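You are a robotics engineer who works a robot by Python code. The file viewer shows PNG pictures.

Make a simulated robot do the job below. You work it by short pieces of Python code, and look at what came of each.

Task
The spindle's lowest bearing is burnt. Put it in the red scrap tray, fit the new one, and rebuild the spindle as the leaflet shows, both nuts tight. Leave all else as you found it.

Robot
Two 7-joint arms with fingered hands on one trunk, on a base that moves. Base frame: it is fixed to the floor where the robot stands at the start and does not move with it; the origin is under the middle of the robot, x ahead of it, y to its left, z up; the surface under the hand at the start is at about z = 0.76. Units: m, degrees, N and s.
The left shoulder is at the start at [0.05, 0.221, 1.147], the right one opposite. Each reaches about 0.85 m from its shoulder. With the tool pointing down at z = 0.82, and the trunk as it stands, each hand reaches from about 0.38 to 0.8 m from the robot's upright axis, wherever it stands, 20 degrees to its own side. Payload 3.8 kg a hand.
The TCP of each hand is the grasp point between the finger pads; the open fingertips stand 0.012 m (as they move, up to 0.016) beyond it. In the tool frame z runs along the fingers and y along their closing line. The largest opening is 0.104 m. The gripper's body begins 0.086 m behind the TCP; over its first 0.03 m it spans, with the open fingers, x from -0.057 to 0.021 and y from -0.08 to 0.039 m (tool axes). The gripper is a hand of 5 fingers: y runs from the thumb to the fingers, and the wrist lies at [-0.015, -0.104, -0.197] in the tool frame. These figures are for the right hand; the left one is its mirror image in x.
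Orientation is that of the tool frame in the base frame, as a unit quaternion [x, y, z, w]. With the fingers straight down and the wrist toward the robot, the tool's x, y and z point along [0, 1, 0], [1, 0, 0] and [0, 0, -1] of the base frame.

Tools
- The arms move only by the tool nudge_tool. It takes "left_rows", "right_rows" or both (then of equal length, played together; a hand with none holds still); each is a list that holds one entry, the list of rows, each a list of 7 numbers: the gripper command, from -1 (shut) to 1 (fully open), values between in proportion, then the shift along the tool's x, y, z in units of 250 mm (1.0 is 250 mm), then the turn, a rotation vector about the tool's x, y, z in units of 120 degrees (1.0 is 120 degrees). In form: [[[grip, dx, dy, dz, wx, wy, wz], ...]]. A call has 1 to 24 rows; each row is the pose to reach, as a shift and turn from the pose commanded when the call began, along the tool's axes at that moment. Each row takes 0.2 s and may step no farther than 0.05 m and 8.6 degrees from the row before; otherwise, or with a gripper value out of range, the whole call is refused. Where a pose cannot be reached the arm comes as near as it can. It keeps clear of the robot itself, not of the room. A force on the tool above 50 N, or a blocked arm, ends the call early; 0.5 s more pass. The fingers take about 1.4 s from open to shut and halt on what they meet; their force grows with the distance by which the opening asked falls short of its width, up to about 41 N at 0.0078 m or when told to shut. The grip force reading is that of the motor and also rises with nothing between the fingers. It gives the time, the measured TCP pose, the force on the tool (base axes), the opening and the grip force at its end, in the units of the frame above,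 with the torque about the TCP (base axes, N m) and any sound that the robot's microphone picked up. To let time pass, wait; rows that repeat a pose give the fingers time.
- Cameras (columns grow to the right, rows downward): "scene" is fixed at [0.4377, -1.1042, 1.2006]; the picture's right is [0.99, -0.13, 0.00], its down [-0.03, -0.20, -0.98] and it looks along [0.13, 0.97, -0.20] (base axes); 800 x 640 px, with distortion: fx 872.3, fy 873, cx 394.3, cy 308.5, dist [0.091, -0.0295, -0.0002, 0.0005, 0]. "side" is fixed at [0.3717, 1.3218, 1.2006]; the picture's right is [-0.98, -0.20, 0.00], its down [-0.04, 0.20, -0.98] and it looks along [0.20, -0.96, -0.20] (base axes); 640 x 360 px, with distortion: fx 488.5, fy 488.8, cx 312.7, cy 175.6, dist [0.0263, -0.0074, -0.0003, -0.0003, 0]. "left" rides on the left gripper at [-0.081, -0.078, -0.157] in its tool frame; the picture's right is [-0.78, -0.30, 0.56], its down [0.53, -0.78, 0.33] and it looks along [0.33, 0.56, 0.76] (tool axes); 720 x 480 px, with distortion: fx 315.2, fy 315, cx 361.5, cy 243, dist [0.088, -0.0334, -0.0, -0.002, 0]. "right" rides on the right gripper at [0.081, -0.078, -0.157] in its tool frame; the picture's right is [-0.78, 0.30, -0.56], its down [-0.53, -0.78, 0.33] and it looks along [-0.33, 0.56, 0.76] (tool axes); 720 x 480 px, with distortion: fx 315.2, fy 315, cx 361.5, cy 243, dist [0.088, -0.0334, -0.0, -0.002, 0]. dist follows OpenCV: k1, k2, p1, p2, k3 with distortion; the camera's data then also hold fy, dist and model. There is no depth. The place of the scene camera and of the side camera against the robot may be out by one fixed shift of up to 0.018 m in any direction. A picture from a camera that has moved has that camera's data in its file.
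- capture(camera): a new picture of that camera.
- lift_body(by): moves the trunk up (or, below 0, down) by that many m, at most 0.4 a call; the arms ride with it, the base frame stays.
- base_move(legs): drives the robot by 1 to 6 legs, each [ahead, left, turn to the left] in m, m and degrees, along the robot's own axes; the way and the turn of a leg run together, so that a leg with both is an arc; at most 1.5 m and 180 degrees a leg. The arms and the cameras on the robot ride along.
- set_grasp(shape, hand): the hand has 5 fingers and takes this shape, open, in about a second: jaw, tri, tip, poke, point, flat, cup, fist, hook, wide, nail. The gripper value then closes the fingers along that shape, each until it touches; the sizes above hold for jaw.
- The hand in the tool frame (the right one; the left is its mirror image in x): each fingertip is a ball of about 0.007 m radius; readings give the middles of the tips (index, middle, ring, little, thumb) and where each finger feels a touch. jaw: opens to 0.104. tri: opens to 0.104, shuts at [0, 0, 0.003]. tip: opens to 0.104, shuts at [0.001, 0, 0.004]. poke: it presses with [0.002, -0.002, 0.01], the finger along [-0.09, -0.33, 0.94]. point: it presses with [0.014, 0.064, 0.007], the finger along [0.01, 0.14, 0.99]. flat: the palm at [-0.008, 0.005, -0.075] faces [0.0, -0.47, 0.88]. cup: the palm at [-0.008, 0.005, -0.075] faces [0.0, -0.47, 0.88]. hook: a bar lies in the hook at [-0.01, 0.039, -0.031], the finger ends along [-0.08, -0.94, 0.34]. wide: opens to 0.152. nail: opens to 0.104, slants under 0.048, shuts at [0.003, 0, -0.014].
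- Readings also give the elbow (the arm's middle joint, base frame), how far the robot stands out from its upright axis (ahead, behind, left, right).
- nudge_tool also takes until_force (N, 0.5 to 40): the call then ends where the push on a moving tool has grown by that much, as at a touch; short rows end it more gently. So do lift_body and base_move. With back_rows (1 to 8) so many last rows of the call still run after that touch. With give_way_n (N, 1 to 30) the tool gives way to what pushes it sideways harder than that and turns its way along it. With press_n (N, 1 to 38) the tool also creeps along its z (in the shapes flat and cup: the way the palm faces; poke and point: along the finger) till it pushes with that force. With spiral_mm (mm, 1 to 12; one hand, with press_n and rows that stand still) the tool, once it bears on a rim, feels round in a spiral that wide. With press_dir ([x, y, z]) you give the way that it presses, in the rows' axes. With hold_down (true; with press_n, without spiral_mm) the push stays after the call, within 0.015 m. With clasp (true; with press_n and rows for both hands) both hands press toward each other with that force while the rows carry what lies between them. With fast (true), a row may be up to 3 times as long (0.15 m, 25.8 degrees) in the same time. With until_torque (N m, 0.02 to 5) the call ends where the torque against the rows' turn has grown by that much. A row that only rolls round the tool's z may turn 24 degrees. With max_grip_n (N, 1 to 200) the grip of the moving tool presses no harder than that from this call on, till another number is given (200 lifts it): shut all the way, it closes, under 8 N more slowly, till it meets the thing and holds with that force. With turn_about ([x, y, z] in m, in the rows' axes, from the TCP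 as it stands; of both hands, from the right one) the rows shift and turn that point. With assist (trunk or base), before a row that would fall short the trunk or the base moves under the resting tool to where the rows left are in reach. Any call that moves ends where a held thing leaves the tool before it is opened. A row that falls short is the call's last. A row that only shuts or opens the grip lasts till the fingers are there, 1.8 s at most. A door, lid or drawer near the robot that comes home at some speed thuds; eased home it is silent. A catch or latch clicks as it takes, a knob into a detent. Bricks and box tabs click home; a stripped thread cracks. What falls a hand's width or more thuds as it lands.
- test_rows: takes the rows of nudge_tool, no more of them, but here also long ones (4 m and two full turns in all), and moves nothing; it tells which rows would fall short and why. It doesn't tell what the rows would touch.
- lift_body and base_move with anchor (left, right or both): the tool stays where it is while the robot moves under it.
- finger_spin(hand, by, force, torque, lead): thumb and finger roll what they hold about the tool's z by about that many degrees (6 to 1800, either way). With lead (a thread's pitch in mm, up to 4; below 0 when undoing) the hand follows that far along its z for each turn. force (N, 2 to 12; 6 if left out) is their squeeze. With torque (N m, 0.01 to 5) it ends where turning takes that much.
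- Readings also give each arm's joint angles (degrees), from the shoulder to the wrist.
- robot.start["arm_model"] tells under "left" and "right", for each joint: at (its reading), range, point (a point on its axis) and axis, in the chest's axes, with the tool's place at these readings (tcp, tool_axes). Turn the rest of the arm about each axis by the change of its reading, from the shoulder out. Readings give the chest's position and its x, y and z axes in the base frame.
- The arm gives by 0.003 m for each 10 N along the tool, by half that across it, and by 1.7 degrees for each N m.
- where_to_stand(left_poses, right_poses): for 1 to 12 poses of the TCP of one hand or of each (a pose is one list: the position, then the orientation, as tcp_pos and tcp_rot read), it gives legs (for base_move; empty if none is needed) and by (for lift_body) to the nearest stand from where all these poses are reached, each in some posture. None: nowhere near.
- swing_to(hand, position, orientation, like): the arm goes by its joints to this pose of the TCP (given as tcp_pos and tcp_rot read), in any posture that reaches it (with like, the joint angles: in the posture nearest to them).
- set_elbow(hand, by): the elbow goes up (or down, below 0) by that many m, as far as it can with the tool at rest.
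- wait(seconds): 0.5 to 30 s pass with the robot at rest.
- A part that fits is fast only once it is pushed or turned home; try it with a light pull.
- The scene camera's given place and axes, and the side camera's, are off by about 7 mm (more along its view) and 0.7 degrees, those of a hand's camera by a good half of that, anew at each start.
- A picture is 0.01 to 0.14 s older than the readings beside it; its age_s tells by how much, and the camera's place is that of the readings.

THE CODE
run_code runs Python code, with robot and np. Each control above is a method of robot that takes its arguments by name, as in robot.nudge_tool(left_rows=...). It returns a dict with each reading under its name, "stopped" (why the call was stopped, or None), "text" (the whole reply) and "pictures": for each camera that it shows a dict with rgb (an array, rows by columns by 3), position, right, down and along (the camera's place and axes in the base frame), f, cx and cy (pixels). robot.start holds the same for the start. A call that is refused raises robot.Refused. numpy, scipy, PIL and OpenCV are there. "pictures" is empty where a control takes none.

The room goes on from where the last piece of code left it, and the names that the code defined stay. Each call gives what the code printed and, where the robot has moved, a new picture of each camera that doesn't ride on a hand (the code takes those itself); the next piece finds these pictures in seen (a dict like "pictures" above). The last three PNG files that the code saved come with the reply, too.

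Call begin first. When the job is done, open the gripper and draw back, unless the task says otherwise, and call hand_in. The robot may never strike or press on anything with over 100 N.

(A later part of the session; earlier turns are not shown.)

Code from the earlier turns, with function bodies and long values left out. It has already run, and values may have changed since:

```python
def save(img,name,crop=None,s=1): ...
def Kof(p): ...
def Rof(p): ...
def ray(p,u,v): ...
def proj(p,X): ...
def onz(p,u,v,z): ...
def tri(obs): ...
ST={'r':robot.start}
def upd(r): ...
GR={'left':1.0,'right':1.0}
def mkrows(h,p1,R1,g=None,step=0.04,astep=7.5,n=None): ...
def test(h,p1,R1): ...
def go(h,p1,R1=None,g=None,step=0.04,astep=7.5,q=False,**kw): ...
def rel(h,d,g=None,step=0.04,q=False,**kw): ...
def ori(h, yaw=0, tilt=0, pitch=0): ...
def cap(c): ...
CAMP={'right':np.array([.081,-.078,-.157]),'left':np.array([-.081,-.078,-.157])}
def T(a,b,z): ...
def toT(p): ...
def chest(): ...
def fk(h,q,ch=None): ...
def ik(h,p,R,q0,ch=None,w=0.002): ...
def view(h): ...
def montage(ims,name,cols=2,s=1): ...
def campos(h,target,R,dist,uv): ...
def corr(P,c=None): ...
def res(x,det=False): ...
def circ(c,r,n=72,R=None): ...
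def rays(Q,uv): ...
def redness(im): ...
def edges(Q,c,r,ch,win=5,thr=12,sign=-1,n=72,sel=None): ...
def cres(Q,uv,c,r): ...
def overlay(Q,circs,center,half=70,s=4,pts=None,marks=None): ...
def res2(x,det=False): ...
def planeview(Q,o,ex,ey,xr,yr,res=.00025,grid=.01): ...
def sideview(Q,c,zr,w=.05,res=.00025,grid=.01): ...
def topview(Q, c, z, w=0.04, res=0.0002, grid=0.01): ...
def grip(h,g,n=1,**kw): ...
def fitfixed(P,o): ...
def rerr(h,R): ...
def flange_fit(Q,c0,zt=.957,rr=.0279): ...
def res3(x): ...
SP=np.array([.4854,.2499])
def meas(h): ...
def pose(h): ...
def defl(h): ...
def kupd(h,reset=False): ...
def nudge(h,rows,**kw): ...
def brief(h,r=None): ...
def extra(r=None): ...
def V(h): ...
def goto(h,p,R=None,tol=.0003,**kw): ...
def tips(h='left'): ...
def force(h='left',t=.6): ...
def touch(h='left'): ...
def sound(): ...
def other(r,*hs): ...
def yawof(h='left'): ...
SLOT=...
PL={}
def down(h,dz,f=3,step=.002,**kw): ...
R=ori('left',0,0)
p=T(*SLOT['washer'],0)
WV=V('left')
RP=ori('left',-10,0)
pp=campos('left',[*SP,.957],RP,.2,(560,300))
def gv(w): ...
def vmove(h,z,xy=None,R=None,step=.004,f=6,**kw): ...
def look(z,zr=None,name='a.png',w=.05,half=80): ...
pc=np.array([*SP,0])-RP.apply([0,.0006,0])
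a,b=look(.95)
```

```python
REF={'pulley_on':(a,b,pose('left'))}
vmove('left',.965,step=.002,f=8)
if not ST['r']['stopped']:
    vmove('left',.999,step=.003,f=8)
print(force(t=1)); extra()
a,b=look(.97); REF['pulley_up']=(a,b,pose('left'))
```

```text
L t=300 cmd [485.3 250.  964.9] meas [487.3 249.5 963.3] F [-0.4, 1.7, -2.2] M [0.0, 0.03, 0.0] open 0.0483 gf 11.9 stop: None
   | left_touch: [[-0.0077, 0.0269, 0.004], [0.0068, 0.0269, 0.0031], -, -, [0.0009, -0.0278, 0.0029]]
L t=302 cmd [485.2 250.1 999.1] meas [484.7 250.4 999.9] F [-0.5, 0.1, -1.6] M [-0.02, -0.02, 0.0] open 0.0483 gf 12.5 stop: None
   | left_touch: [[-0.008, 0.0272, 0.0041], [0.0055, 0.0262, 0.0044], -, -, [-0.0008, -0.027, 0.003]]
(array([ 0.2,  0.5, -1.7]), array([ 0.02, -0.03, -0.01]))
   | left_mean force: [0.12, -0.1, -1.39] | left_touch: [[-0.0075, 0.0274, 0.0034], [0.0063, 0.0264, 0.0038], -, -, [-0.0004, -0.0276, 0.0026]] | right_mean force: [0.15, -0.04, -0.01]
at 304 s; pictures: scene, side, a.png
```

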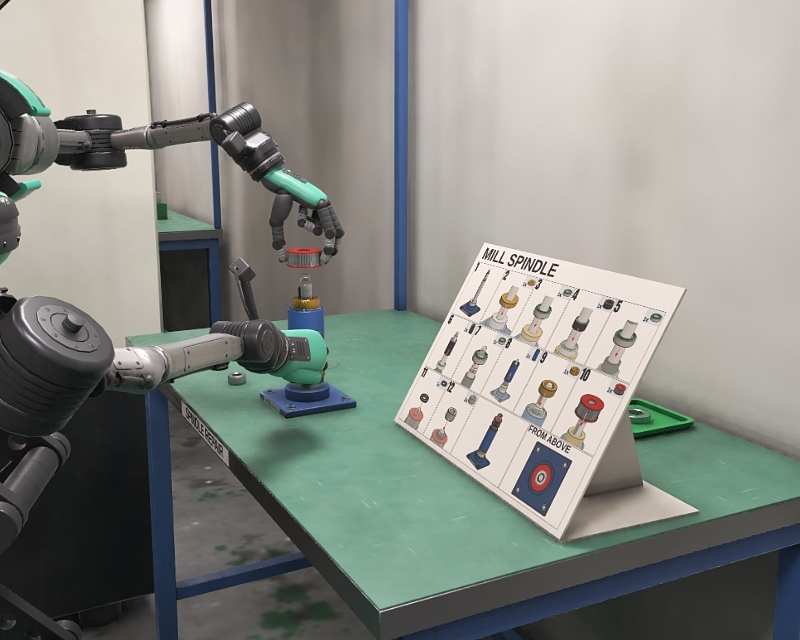

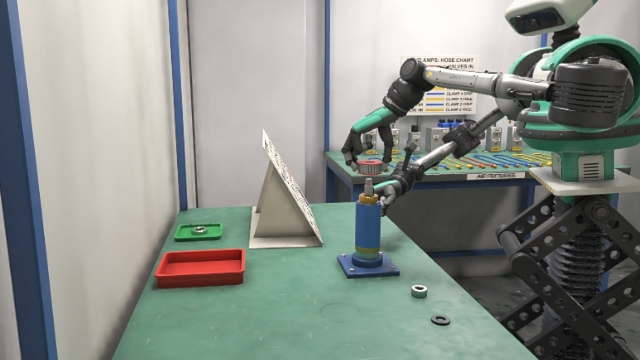

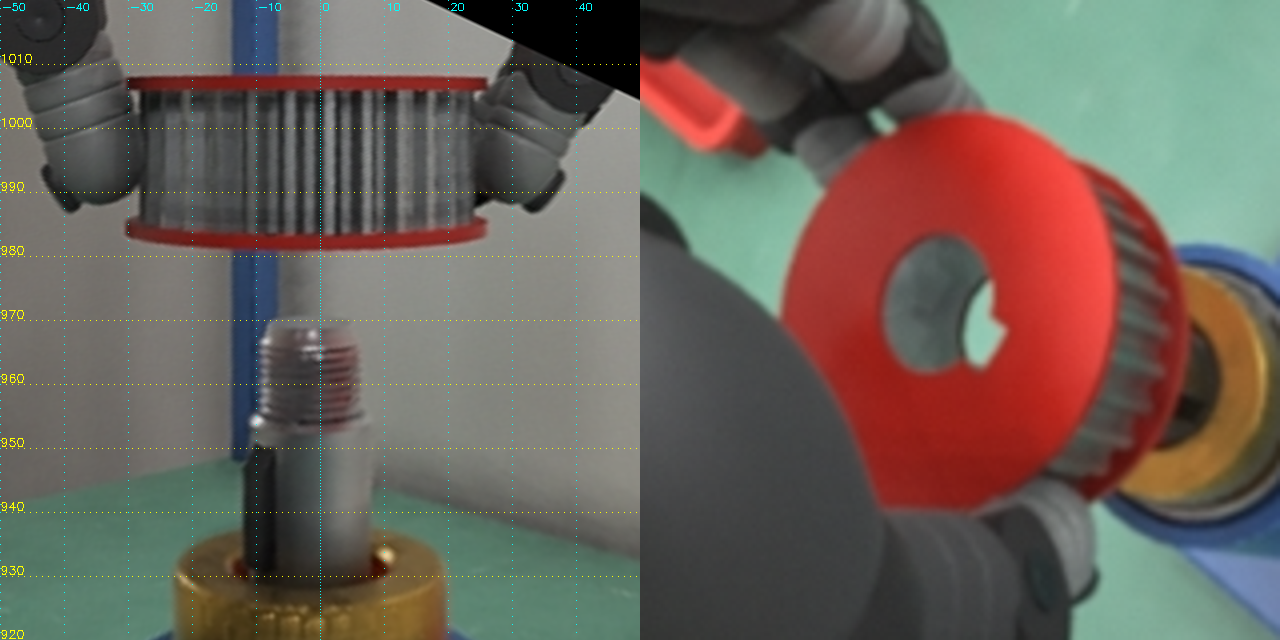

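```python
PV={}
def lay(name,R,off,wopen,zsafe=None,f=3,xy=None,zs=.76):
    p=T(*SLOT[name],0) if xy is None else np.array([*xy,0]); z0=pose('left')[0][2] if zsafe is None else zsafe
    if zsafe: go('left',pose('left')[0]*[1,1,0]+[0,0,zsafe],None,step=.015,q=True)
    go('left',p+[0,0,z0],R,step=.025,astep=5,q=True)
    goto('left',p+[0,0,zs+off+.010],R,step=.025)
    r=down('left',.018,f,step=.001)
    return r
def release(name,wopen,up=.05):
    PL[name]=pose('left'); 
    grip('left',gv(wopen),2); rel('left',[0,0,up],step=.015); PV[name]=V('left')
r=lay('pulley',ori('left',10,0),.0165,.076,zsafe=1.01)
assert r['stopped'] and abs(pose('left')[0][2]-.7765)<.004
release('pulley',.076)
go('left',pose('left')[0]*[1,1,0]+[0,0,1.02],None,q=True)
other(robot.set_grasp(shape='tri',hand='left')); GR['left']=1
RN=ori('left',-40,0)
pc=np.array([*SP,0])-RN.apply([0,.0006,0])
go('left',pc+[0,0,1.02],RN,g=gv(.064),q=True)
goto('left',pc+[0,0,.96],RN,step=.015)
vmove('left',.9295,pc[:2],f=4)
a,b=look(.94)
montage([topview(PV['pulley'],PL['pulley'][0],.786,.04,.000125,.005)],'b.png',1)
```

```text
L t=311 cmd [293.4 583.3 787. ] meas [294.4 583.7 788.4] F [-0.2, 0.5, -1.6] M [-0.01, 0.03, -0.01] open 0.0476 gf 11.8 stop: None
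   | left_touch: [[-0.0077, 0.0267, 0.0038], [0.0065, 0.0261, 0.0043], -, -, [0.0, -0.0271, 0.0031]]
L t=315 cmd [294.4 582.4 773.9] meas [294.4 582.4 773.9] F [0.4, -0.5, -0.5] M [0.03, 0.01, 0.0] open 0.0476 gf 12.2 stop: stopped in row 15 (left hand): the force on the tool changed by as much as was asked; the commanded pose now lies on the row's line, as far along as the tool got
   | left_touch: [[-0.0087, 0.0269, 0.0039], [0.007, 0.027, 0.004], -, -, [0.0, -0.0267, 0.0031]] | stopped in row 15 (left hand): the force on the tool changed by as much as was asked; the commanded pose now lies on the row's line, as far along as the tool got
L t=318 cmd [294.8 582.  823.6] meas [295.2 581.6 823.4] F [0.5, 0.1, -0.4] M [0.01, -0.03, 0.06] open 0.0746 gf 0.2 stop: None
   (filter reset, off by [-3.  -3.7  0.1] 0.1 )
   (filter reset, off by [1.1 3.  4.5] 0.4 )
L t=325 cmd [484.9 250.3 960. ] meas [485.5 251.2 959. ] F [-0.2, -0.6, -1.1] M [0.01, 0.0, -0.03] open 0.0671 gf 0.0 stop: None
L t=327 cmd [485.3 250.6 929. ] meas [486.4 251.4 927.5] F [-0.6, 0.5, 0.1] M [-0.02, 0.0, -0.01] open 0.0671 gf 0.1 stop: None
at 327 s; pictures: scene, side, a.png, b.png
```

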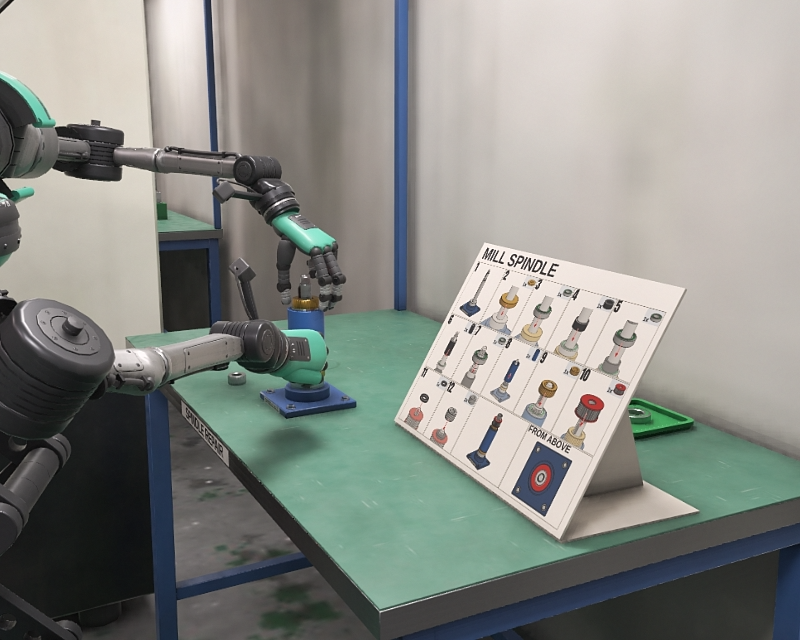

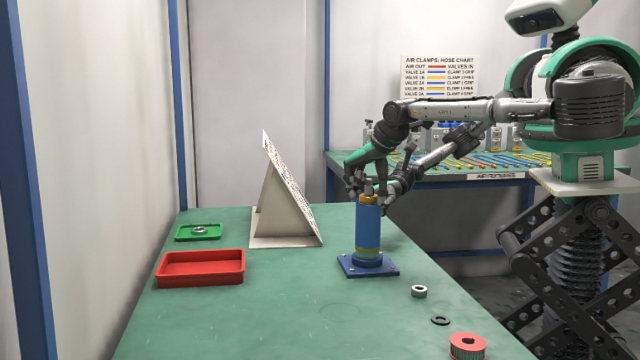

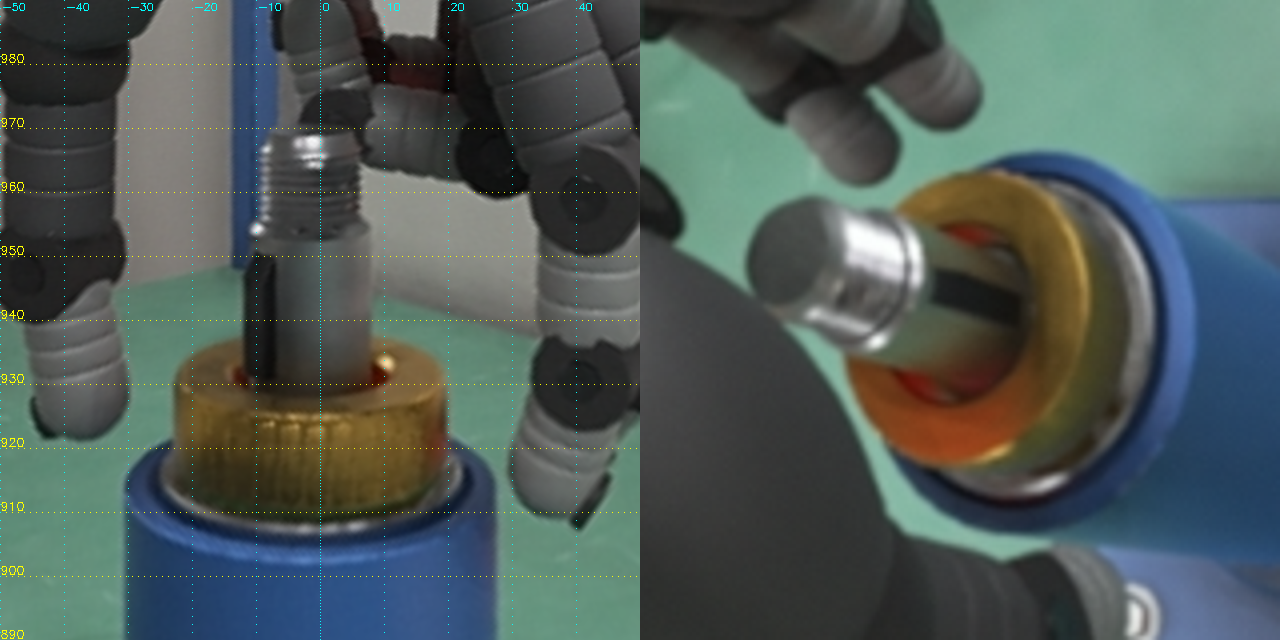

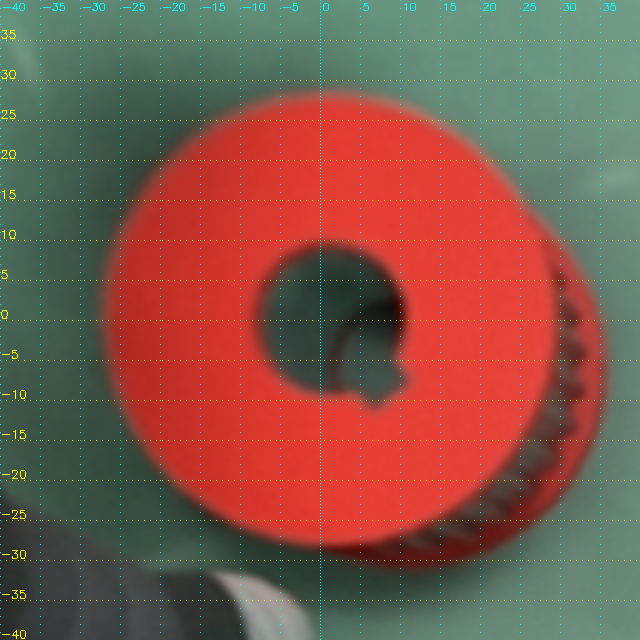

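```python
REF['lock_tight']=(a,b,pose('left'))
grip('left',-1,2,max_grip_n=10); brief('left'); extra()
grip('left',-1,2,max_grip_n=25); brief('left'); extra()
pk=0
for k in range(16):
    nudge('left',[[-1,0,0,0,0,0,-1.5/120]]*2); m=-ST['r']['left_moment'][2]; pk=max(pk,m)
    print(k,ST['r']['left_moment'],ST['r']['left_force'],ST['r']['left_opening'],ST['r']['stopped'],touch(),sound())
    if ST['r']['stopped'] or m>1.0 or (pk>.15 and m<pk*.4): break
a,b=look(.94)
```

```text
L t=330 cmd [485.3 250.6 929. ] meas [486.5 251.6 927.5] F [0.5, -0.4, -0.3] M [-0.03, -0.03, 0.04] open 0.0371 gf 9.9 stop: None
   | left_mean force: [0.49, -0.2, 0.44] | left_touch: [[-0.0078, 0.0205, 0.0047], [0.007, 0.0189, 0.0049], -, -, [-0.0011, -0.0205, 0.0026]] | right_mean force: [0.04, 0.08, -0.15]
L t=330 cmd [485.5 250.6 928.8] meas [486.6 250.9 928.4] F [2.0, 1.0, 1.9] M [-0.06, -0.1, -0.02] open 0.0283 gf 25.0 stop: None
   | left_mean force: [1.19, 0.42, 0.75] | left_touch: [[-0.0076, 0.0194, 0.0054], [0.0071, 0.018, 0.0049], -, -, [0.0002, -0.021, 0.0035]] | right_mean force: [0.12, 0.06, 0.14]
0 [-0.05, -0.05, -0.05] [2.4, -0.4, 1.4] 0.0274 None left_touch: [[-0.0089, 0.0186, 0.0037], [0.0073, 0.018, 0.0053], -, -, [0.0018, -0.0207, 0.0024]] []
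1 [-0.03, -0.06, -0.11] [2.5, -0.9, 1.0] 0.0271 None left_touch: [[-0.0091, 0.0186, 0.0059], [0.0069, 0.0179, 0.0048], -, -, [0.0006, -0.0201, 0.0016]] []
2 [-0.12, -0.11, -0.24] [3.0, -0.3, 0.5] 0.0269 None left_touch: [[-0.0079, 0.0204, 0.0053], [0.0072, 0.0193, 0.0056], -, -, [0.0004, -0.0205, 0.0011]] []
3 [-0.07, -0.1, -0.31] [4.3, -0.4, 1.9] 0.0262 None left_touch: [[-0.0085, 0.0191, 0.0053], [0.0065, 0.019, 0.0037], -, -, [0.0018, -0.0202, 0.0019]] []
4 [-0.12, -0.12, -0.32] [3.9, -1.0, 1.9] 0.0259 None left_touch: [[-0.0082, 0.0204, 0.0063], [0.0063, 0.0185, 0.005], -, -, [0.0024, -0.0204, 0.0026]] []
5 [-0.1, -0.07, -0.43] [3.2, -0.2, 2.0] 0.0256 None left_touch: [[-0.0079, 0.0205, 0.0057], [0.0069, 0.0171, 0.0031], -, -, [0.0009, -0.0198, 0.0014]] []
6 [-0.08, -0.05, -0.42] [3.3, 1.6, 1.1] 0.0262 None left_touch: [[-0.0084, 0.0199, 0.0053], [0.007, 0.0177, 0.0036], -, -, [0.0011, -0.0196, 0.0017]] []
7 [-0.07, -0.08, -0.38] [2.8, 2.6, 3.8] 0.0265 None left_touch: [[-0.0079, 0.0198, 0.0054], [0.0073, 0.0177, 0.0037], -, -, [-0.0009, -0.0195, 0.0024]] []
8 [-0.01, -0.01, -0.19] [4.2, 4.4, 2.1] 0.0267 None left_touch: [[-0.0095, 0.0194, 0.005], [0.0069, 0.0157, 0.0029], -, -, [-0.0049, -0.0209, 0.0027]] []
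9 [-0.06, 0.01, -0.12] [5.4, 3.2, 1.9] 0.026 None left_touch: [[-0.0089, 0.0208, 0.005], [0.0073, 0.0166, 0.0033], -, -, [-0.0041, -0.0201, 0.0035]] []
at 337 s; pictures: scene, side, a.png
```

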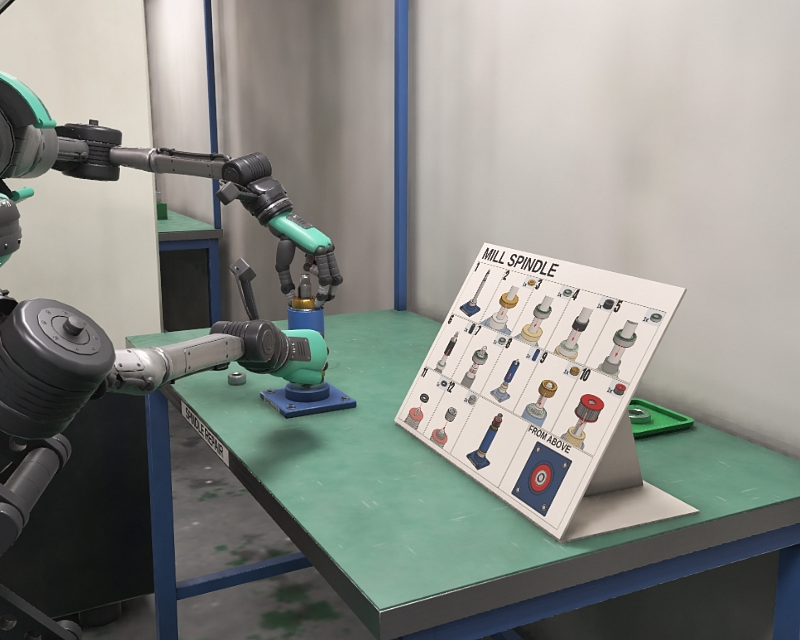

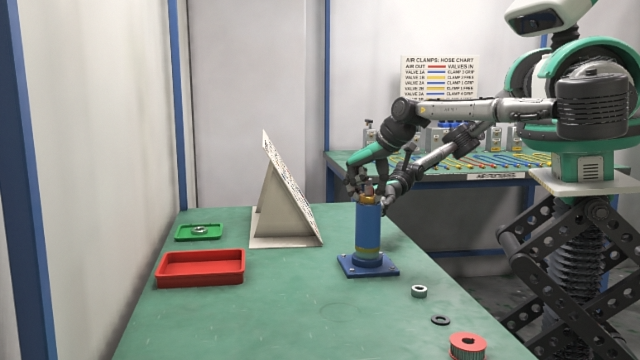

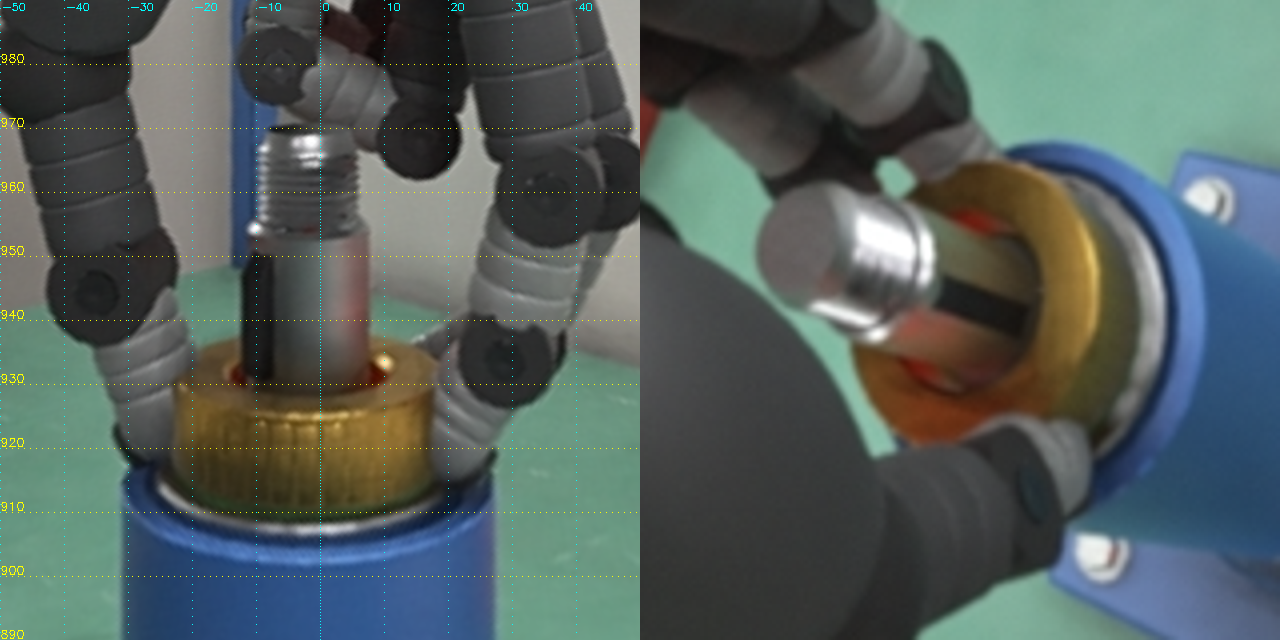

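```python
def axp(R,z,c=(0,.0006,0)): 
    return np.array([*SP,z])-R.apply(c)*[1,1,0]
def turn(yaw1,z1,g,astep=8,c=(0,.0006,0),**kw):
    p0,R0_=pose('left'); y0=yawof(); n=int(np.ceil(abs(yaw1-y0)/astep)); rows=[]
    for k in range(1,n+1):
        R=ori('left',y0+(yaw1-y0)*k/n,0); p=axp(R,p0[2]+(z1-p0[2])*k/n,c)
        rows.append([g]+list(R0_.inv().apply(p-p0)/.25)+list(np.degrees((R0_.inv()*R).as_rotvec())/120))
    return nudge('left',rows,**kw)
def st(tag=''):
    r=ST['r']; print(tag,'z %.1f'%(pose('left')[0][2]*1000),'dxy',((pose('left')[0][:2]-SP)*1000).round(1),'F',r['left_force'],'Mz',r['left_moment'][2],'op',r['left_opening'],r['stopped'] or '',sound() or '')
YA,YB=-75,45
grip('left',gv(.056),2)
zN=.9295
for y in (YA,YB): print(test('left',axp(ori('left',y),zN),ori('left',y)).split('\n')[0])
for k in range(3):
    turn(YA,zN,gv(.056)); goto('left',axp(ori('left',YA),zN),ori('left',YA))
    grip('left',-1,1,max_grip_n=8); st('grip')
    zN+=.002*(YB-YA)/360
    turn(YB,zN,-1); st('turned'); print(touch(),ST['r']['left_joint angles'])
    grip('left',gv(.056),1)
    if ST['r']['stopped']: break
a,b=look(.94)
```

```text
every row is in reach
every row is in reach
L t=342 cmd [485.3 250.3 929.5] meas [485.7 249.4 929.1] F [0.0, -0.3, -0.1] M [-0.02, -0.01, -0.01] open 0.0564 gf 0.0 stop: None
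grip z 929.3 dxy [-0.1  0.4] F [-0.1, -1.9, 0.0] Mz 0.0 op 0.0357  
turned z 930.2 dxy [-0.5 -0.3] F [1.5, -1.2, -0.4] Mz -0.07 op 0.0358  
left_touch: [[-0.0069, 0.02, 0.0044], [0.0071, 0.0198, 0.0031], -, -, [-0.0018, -0.0201, 0.0027]] [76.3, 58.5, -75.6, 120.2, 42.9, -101.4, 100.6]
L t=354 cmd [485.2 250.5 930.2] meas [485.6 251.8 929.8] F [0.4, -0.2, 0.6] M [0.03, 0.02, -0.02] open 0.0554 gf 0.0 stop: None
grip z 930.1 dxy [-0.2  0.6] F [1.0, -1.1, 0.8] Mz -0.02 op 0.0342  
turned z 930.8 dxy [-0.4 -0.5] F [-0.3, 1.8, 1.2] Mz -0.05 op 0.035  
left_touch: [[-0.0068, 0.0201, 0.0042], [0.0069, 0.0199, 0.0035], -, -, [-0.0008, -0.0205, 0.0037]] [76.8, 58.7, -76.7, 120.0, 43.1, -100.4, 101.1]
L t=364 cmd [485.1 250.4 930.8] meas [483.9 249.7 930. ] F [-0.4, 0.0, 0.1] M [0.01, -0.02, -0.02] open 0.0562 gf 0.1 stop: None
grip z 930.7 dxy [-0.3  0.4] F [0.1, -1.1, -0.2] Mz 0.02 op 0.0344  
turned z 931.5 dxy [-0.4 -0.4] F [2.9, -2.4, -0.5] Mz -0.05 op 0.0344  
left_touch: [[-0.0068, 0.0197, 0.0036], [0.0063, 0.0199, 0.0038], -, -, [-0.0002, -0.0196, 0.0029]] [76.2, 58.4, -76.3, 119.8, 42.7, -100.8, 100.9]
at 372 s; pictures: scene, side, a.png
```

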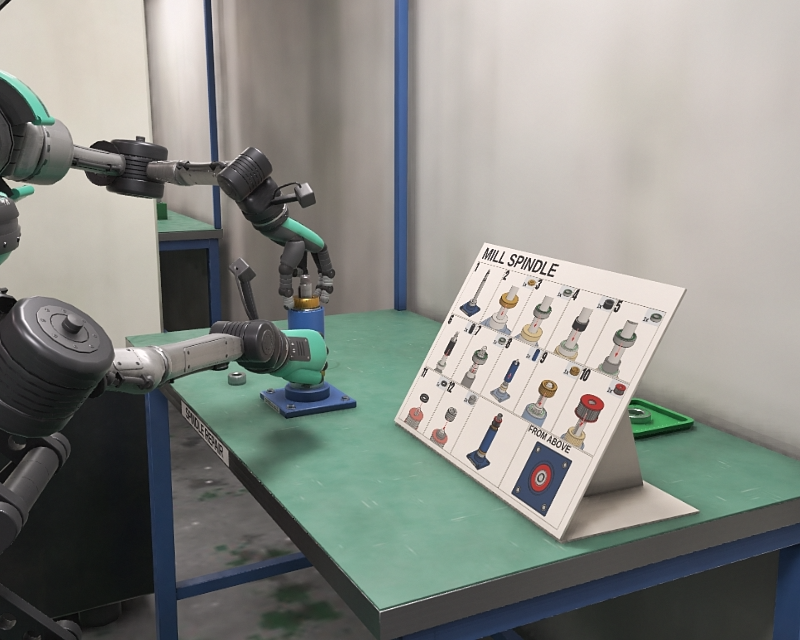

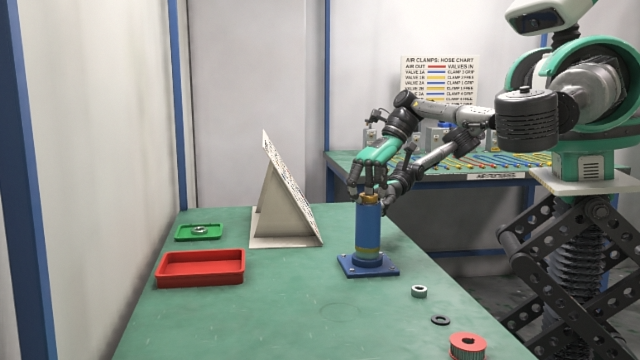

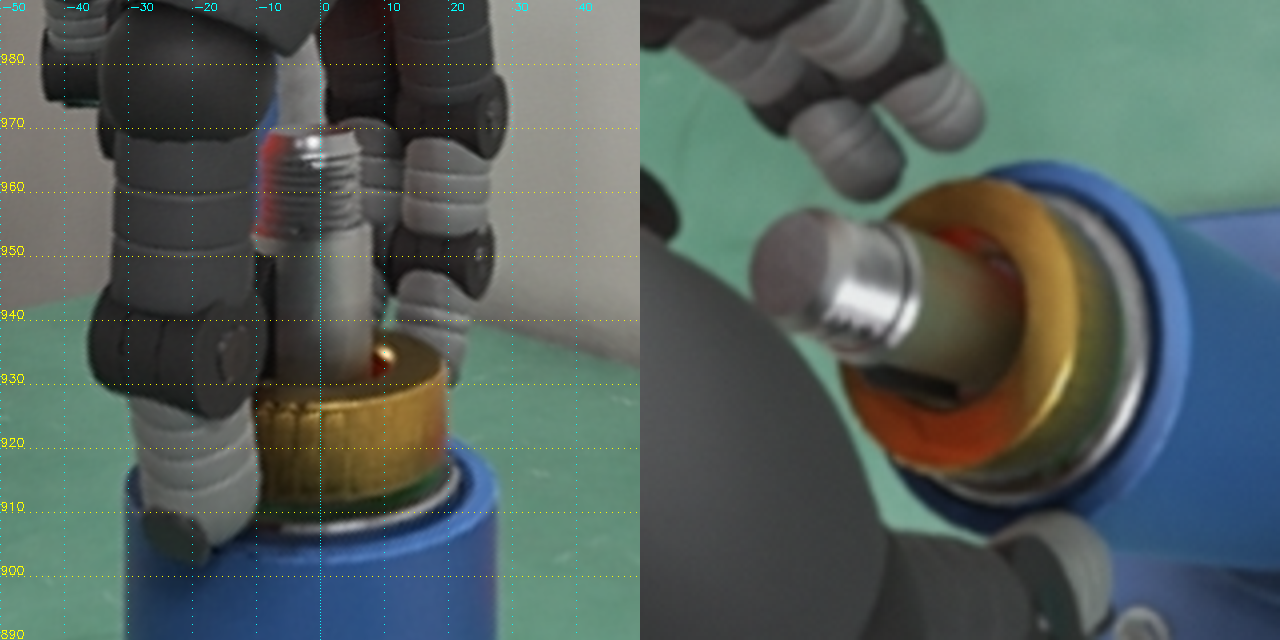

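```python
nstroke=3; free=False
for k in range(12):
    turn(YA,zN,gv(.056)); go('left',axp(ori('left',YA),zN),ori('left',YA),q=True)
    grip('left',-1,1,max_grip_n=8)
    zN+=.0019*(YB-YA)/360
    turn(YB,zN,-1); nstroke+=1; st('stroke %d'%nstroke)
    if ST['r']['stopped']: break
    if nstroke>=7:
        nudge('left',[[-1,0,0,-.001*i/.25,0,0,0] for i in (1,2,3,4)]+[[-1,0,0,-.004/.25,0,0,0]],until_force=3); st('   pull')
        if not ST['r']['stopped'] and ST['r']['left_force'][2]>-2.8: free=True; break
        go('left',axp(ori('left',YB),zN),ori('left',YB),q=True)
    grip('left',gv(.056),1)
print(free,nstroke,touch())
a,b=look(.94)
```

```text
stroke 4 z 932.1 dxy [-0.4 -0.3] F [-0.3, 2.4, 0.3] Mz -0.07 op 0.0353  
stroke 5 z 932.8 dxy [-0.5 -0.4] F [1.9, 1.3, 1.1] Mz -0.01 op 0.0337  
stroke 6 z 933.4 dxy [-0.4 -0.4] F [0.5, -0.8, 1.0] Mz -0.07 op 0.036  
stroke 7 z 934.1 dxy [-0.5 -0.4] F [-1.7, 1.4, -1.6] Mz -0.03 op 0.0343  
   pull z 934.0 dxy [-1.4  0.3] F [-2.0, 1.4, -0.5] Mz -0.08 op 0.033 stopped in row 4 (left hand): the force on the tool changed by as much as was asked; the commanded pose now lies on the row's line, as far along as the tool got 
stroke 8 z 934.8 dxy [-0.3 -0.1] F [-1.8, 3.0, -1.1] Mz -0.04 op 0.0327  
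   pull z 936.1 dxy [0.3 1.3] F [-1.9, 2.3, -2.1] Mz -0.06 op 0.0322 stopped in row 4 (left hand): the force on the tool changed by as much as was asked; the commanded pose now lies on the row's line, as far along as the tool got 
stroke 9 z 935.2 dxy [-0.3 -0.4] F [-1.4, 0.3, -0.6] Mz -0.07 op 0.0334  
   pull z 935.0 dxy [0.4 0.1] F [-1.3, -0.2, -1.1] Mz -0.05 op 0.0334 stopped in row 4 (left hand): the force on the tool changed by as much as was asked; the commanded pose now lies on the row's line, as far along as the tool got 
stroke 10 z 936.0 dxy [-0.5 -0.3] F [2.2, 1.2, 1.0] Mz -0.07 op 0.0335  
   pull z 937.2 dxy [-1.2  0.3] F [3.1, 1.1, -0.7] Mz 0.0 op 0.0335 stopped in row 4 (left hand): the force on the tool changed by as much as was asked; the commanded pose now lies on the row's line, as far along as the tool got 
stroke 11 z 936.6 dxy [-0.4 -0.6] F [-0.3, 3.0, -0.4] Mz -0.02 op 0.0325  
   pull z 937.0 dxy [ 0.1 -1.7] F [-1.2, 3.4, 0.0] Mz -0.03 op 0.0324 stopped in row 4 (left hand): the force on the tool changed by as much as was asked; the commanded pose now lies on the row's line, as far along as the tool got 
stroke 12 z 937.1 dxy [-0.4 -0.2] F [-2.1, -0.3, -2.0] Mz -0.04 op 0.0342  
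   pull z 936.2 dxy [-0.3  0.9] F [-1.3, 0.1, 0.3] Mz -0.02 op 0.0341 stopped in row 4 (left hand): the force on the tool changed by as much as was asked; the commanded pose now lies on the row's line, as far along as the tool got 
stroke 13 z 938.3 dxy [-0.5 -0.3] F [0.2, 0.6, -0.6] Mz 0.03 op 0.0343  
   pull z 942.2 dxy [-0.4 -0.3] F [-1.6, 0.3, -1.4] Mz -0.02 op 0.0343  
True 13 left_touch: [[-0.0078, 0.0185, 0.0037], [0.0066, 0.0171, 0.0035], -, -, [-0.0019, -0.0204, 0.0035]]
at 495 s; pictures: scene, side, a.png
```

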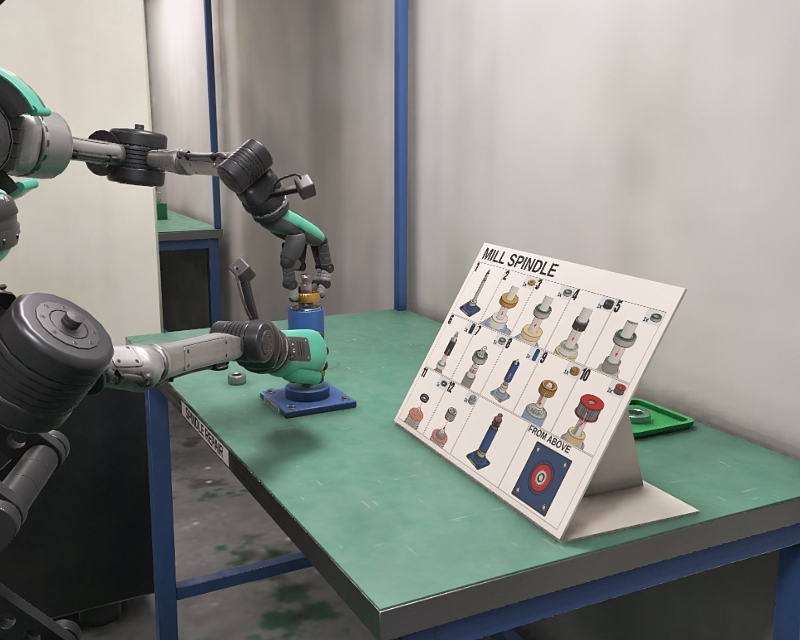

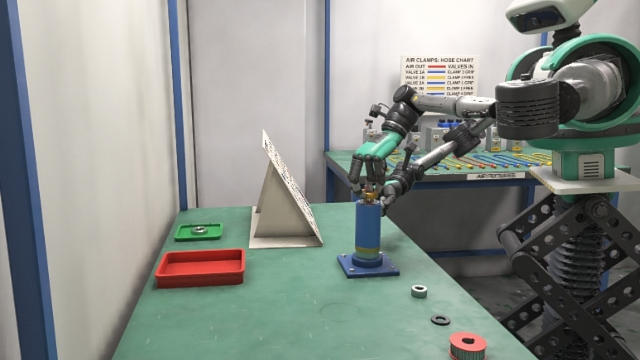

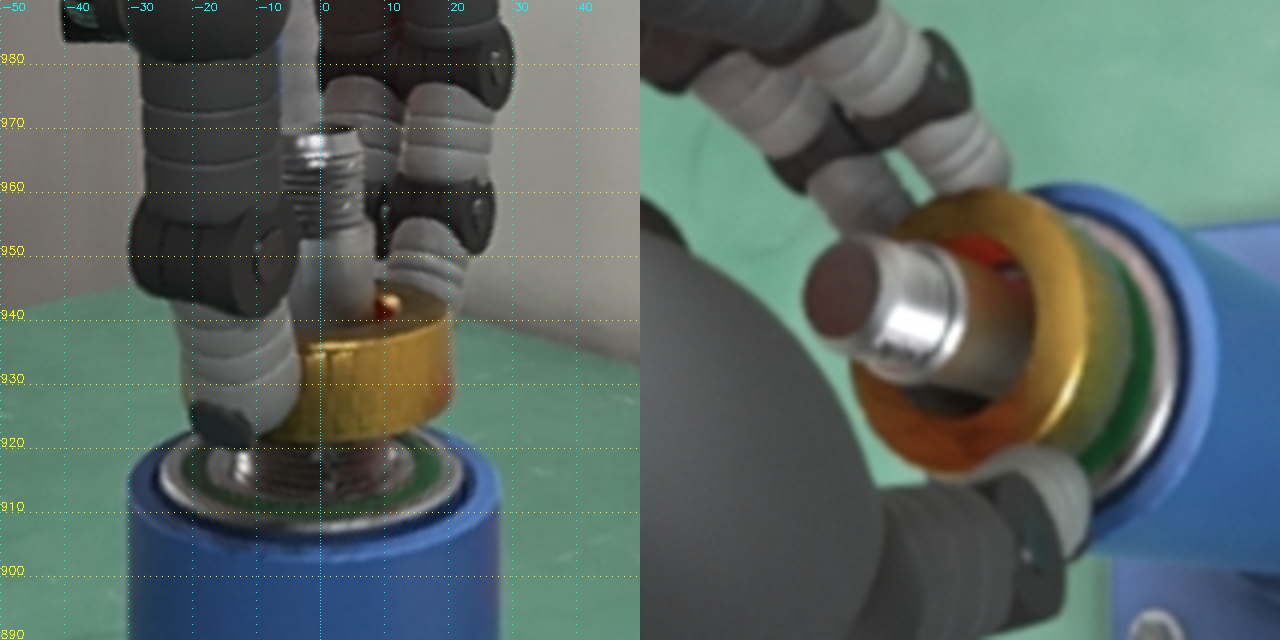

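```python
vmove('left',.962,step=.0015,f=4)
if not ST['r']['stopped']: vmove('left',.997,step=.003,f=4)
print(force(t=1)); extra()
a,b=look(.96,(.90,1.01)); REF['lock_up']=(a,b,pose('left'))
```

```text
L t=498 cmd [485.  249.4 961.9] meas [484.9 248.3 961.6] F [0.0, 0.5, -1.0] M [0.02, 0.0, -0.02] open 0.0341 gf 8.0 stop: None
   | left_touch: [[-0.0082, 0.0184, 0.004], [0.0066, 0.0174, 0.0044], -, -, [-0.0019, -0.021, 0.003]]
L t=501 cmd [485.  249.4 996.9] meas [485.1 249.3 996. ] F [-0.2, -0.3, -1.3] M [0.0, 0.0, 0.0] open 0.0341 gf 8.3 stop: None
   | left_touch: [[-0.0076, 0.0188, 0.003], [0.007, 0.0184, 0.0035], -, -, [-0.002, -0.0212, 0.0036]]
(array([-0.1,  0.2, -1.3]), array([0.02, 0.03, 0.  ]))
   | left_mean force: [-0.13, 0.13, -0.68] | left_touch: [[-0.0075, 0.0198, 0.0038], [0.0068, 0.0192, 0.0056], -, -, [-0.0011, -0.0212, 0.0028]] | right_mean force: [-0.07, 0.06, -0.12]
at 502 s; pictures: scene, side, a.png
```

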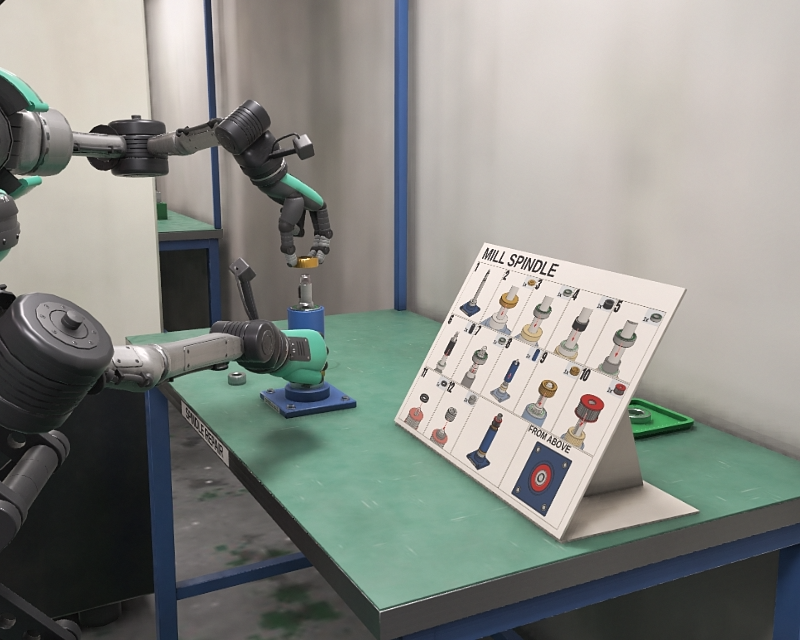

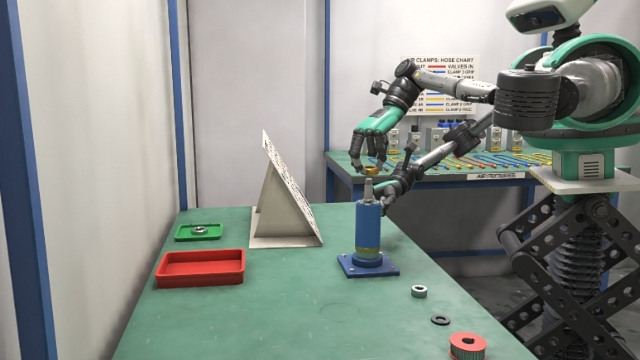

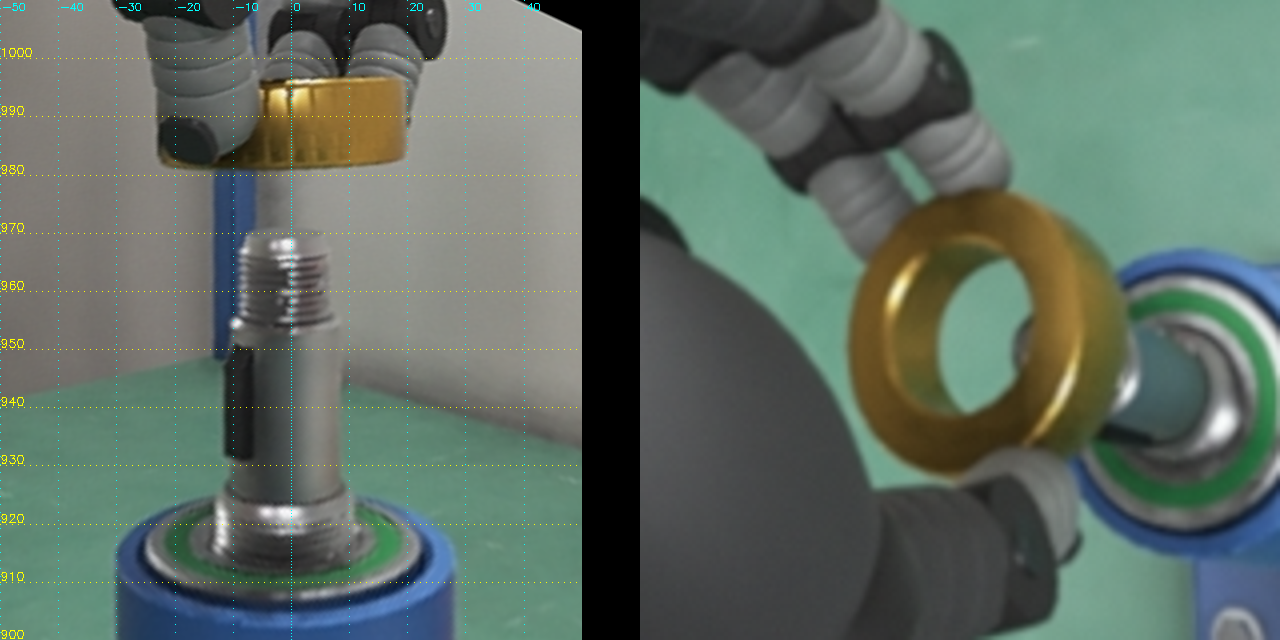

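```python
r=lay('lock',ori('left',20,0),.015,.06,zsafe=1.01)
assert r['stopped'] and abs(pose('left')[0][2]-.775)<.005
release('lock',.06)
go('left',pose('left')[0]*[1,1,0]+[0,0,1.02],None,g=gv(.078),q=True)
RH=ori('left',-15,0)
go('left',axp(RH,1.02),RH,q=True)
goto('left',axp(RH,.945),RH,step=.015)
vmove('left',.910,axp(RH,0)[:2],RH,f=3)
a,b=look(.94,(.89,1.01))
```

```text
L t=508 cmd [471.8 413.9 785.1] meas [472.2 413.7 785.5] F [0.2, 0.2, -1.3] M [0.01, -0.03, 0.01] open 0.034 gf 8.4 stop: None
   | left_touch: [[-0.0076, 0.0185, 0.0042], [0.0071, 0.018, 0.0054], -, -, [-0.0015, -0.0203, 0.0029]]
L t=512 cmd [470.4 413.8 773.5] meas [470.4 413.8 773.5] F [-0.1, 0.4, 0.6] M [-0.02, 0.01, 0.02] open 0.0358 gf 8.4 stop: stopped in row 15 (left hand): the force on the tool changed by as much as was asked; the commanded pose now lies on the row's line, as far along as the tool got
   | left_touch: [[-0.0084, 0.0189, 0.0039], [0.007, 0.0178, 0.0048], -, -, [-0.003, -0.0214, 0.0031]] | stopped in row 15 (left hand): the force on the tool changed by as much as was asked; the commanded pose now lies on the row's line, as far along as the tool got
L t=515 cmd [470.4 414.  823.3] meas [470.3 414.3 823.5] F [0.1, 0.3, 0.0] M [0.0, 0.0, 0.01] open 0.0591 gf 0.0 stop: None
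L t=520 cmd [485.2 250.  944.8] meas [486.5 249.8 944.1] F [-0.6, 0.0, 0.3] M [-0.02, -0.02, 0.01] open 0.0775 gf 0.0 stop: None
L t=523 cmd [484.6 249.9 909.9] meas [483.6 249.2 909.7] F [-0.4, 0.6, 0.2] M [0.02, -0.01, 0.0] open 0.0775 gf 0.1 stop: None
at 523 s; pictures: scene, side, a.png
```

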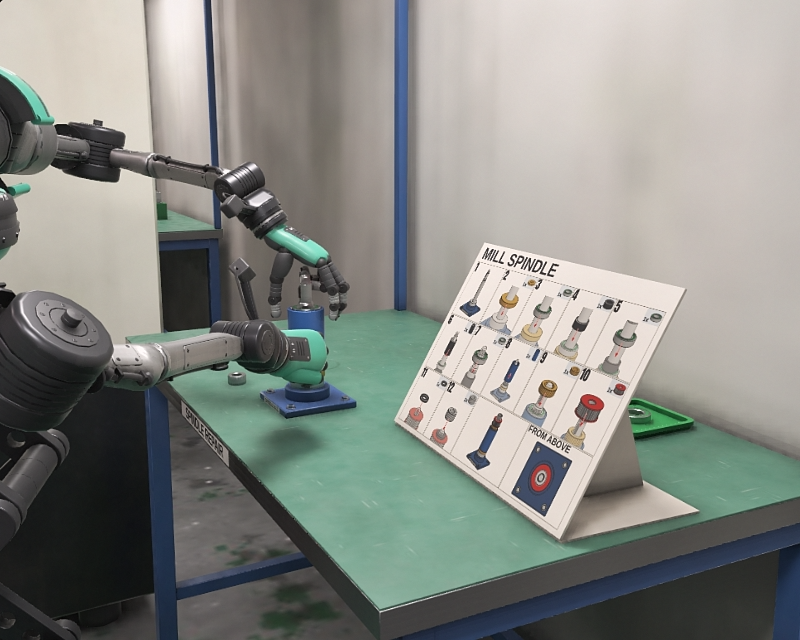

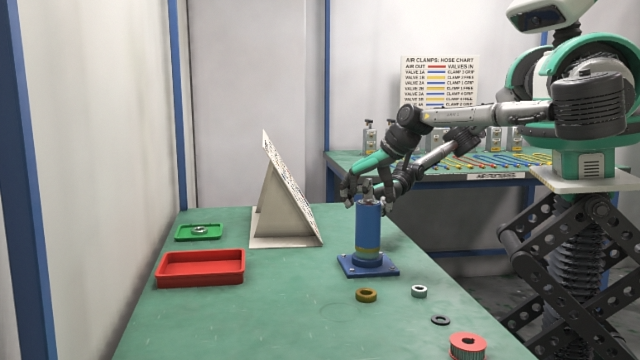

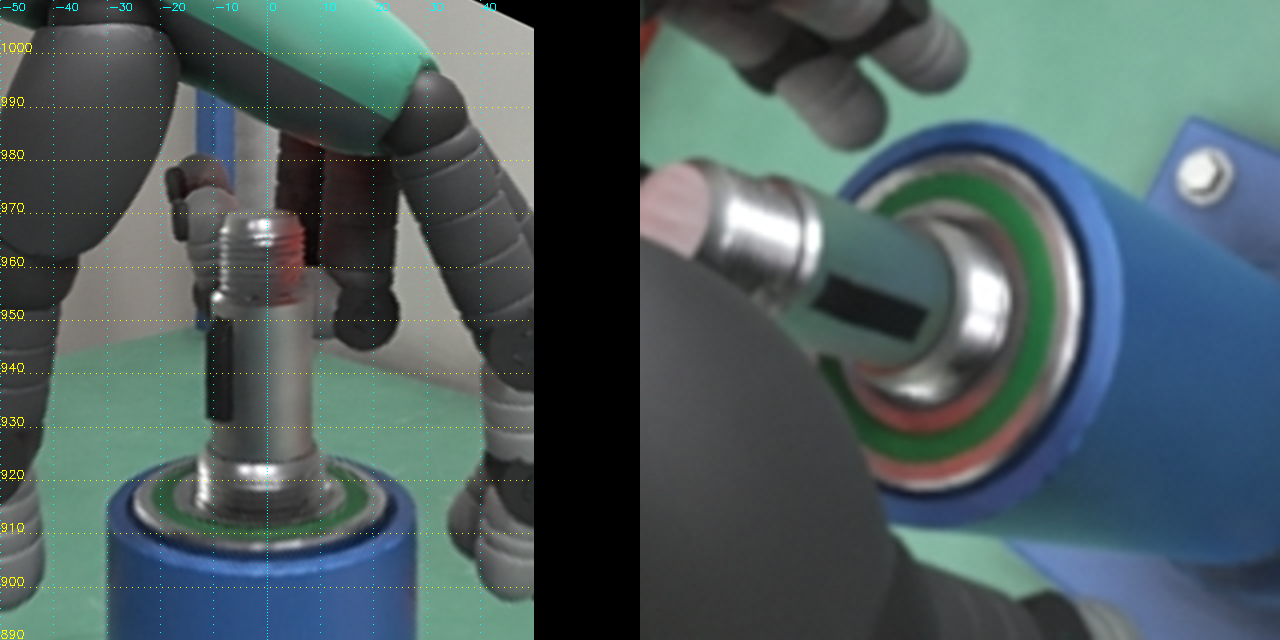

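```python
goto('left',axp(RH,.907),RH,step=.003)
grip('left',-1,2,max_grip_n=14); brief('left'); extra()
a,b=look(.94,(.89,1.01)); REF['housing_on']=(a,b,pose('left'))
vmove('left',.922,axp(RH,0)[:2],RH,step=.002,f=10)
if not ST['r']['stopped']: vmove('left',.95,axp(RH,0)[:2],RH,step=.003,f=6)
print(force(t=1)); extra()
a,b=look(.9,(.79,1.0))
```

```text
L t=523 cmd [484.9 250.  906.9] meas [485.4 249.8 906.6] F [-0.2, 0.5, -0.8] M [-0.04, 0.0, -0.01] open 0.0775 gf 0.1 stop: None
L t=525 cmd [484.9 250.  906.9] meas [485.4 249.8 906.4] F [1.5, 0.1, 0.5] M [-0.02, -0.05, -0.05] open 0.0494 gf 14.0 stop: None
   | left_mean force: [0.52, -0.27, 0.3] | left_touch: [[-0.0073, 0.0264, 0.0043], [0.0065, 0.0266, 0.0038], -, -, [-0.0013, -0.0282, 0.0032]] | right_mean force: [-0.03, -0.11, -0.1]
L t=527 cmd [484.8 249.9 921.9] meas [484.9 248.7 919.5] F [1.1, -0.8, -5.7] M [0.01, -0.03, -0.01] open 0.0481 gf 14.0 stop: None
   | left_touch: [[-0.008, 0.0278, 0.0042], [0.0071, 0.0261, 0.0037], -, -, [-0.0011, -0.0293, 0.0034]]
L t=530 cmd [484.8 250.  950.2] meas [485.  249.6 950.9] F [0.4, -1.3, -5.0] M [0.01, -0.04, -0.05] open 0.0474 gf 14.1 stop: None
   | left_touch: [[-0.0082, 0.0266, 0.0045], [0.0069, 0.0274, 0.0034], -, -, [0.0, -0.0293, 0.0029]]
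(array([ 0.4,  0.1, -4.8]), array([-0.01, -0.05,  0.02]))
   | left_mean force: [0.4, -0.13, -5.17] | left_touch: [[-0.0083, 0.0268, 0.0042], [0.0073, 0.0271, 0.0035], -, -, [-0.0008, -0.0291, 0.0032]] | right_mean force: [0.04, -0.14, 0.23]
at 531 s; pictures: scene, side, a.png
```

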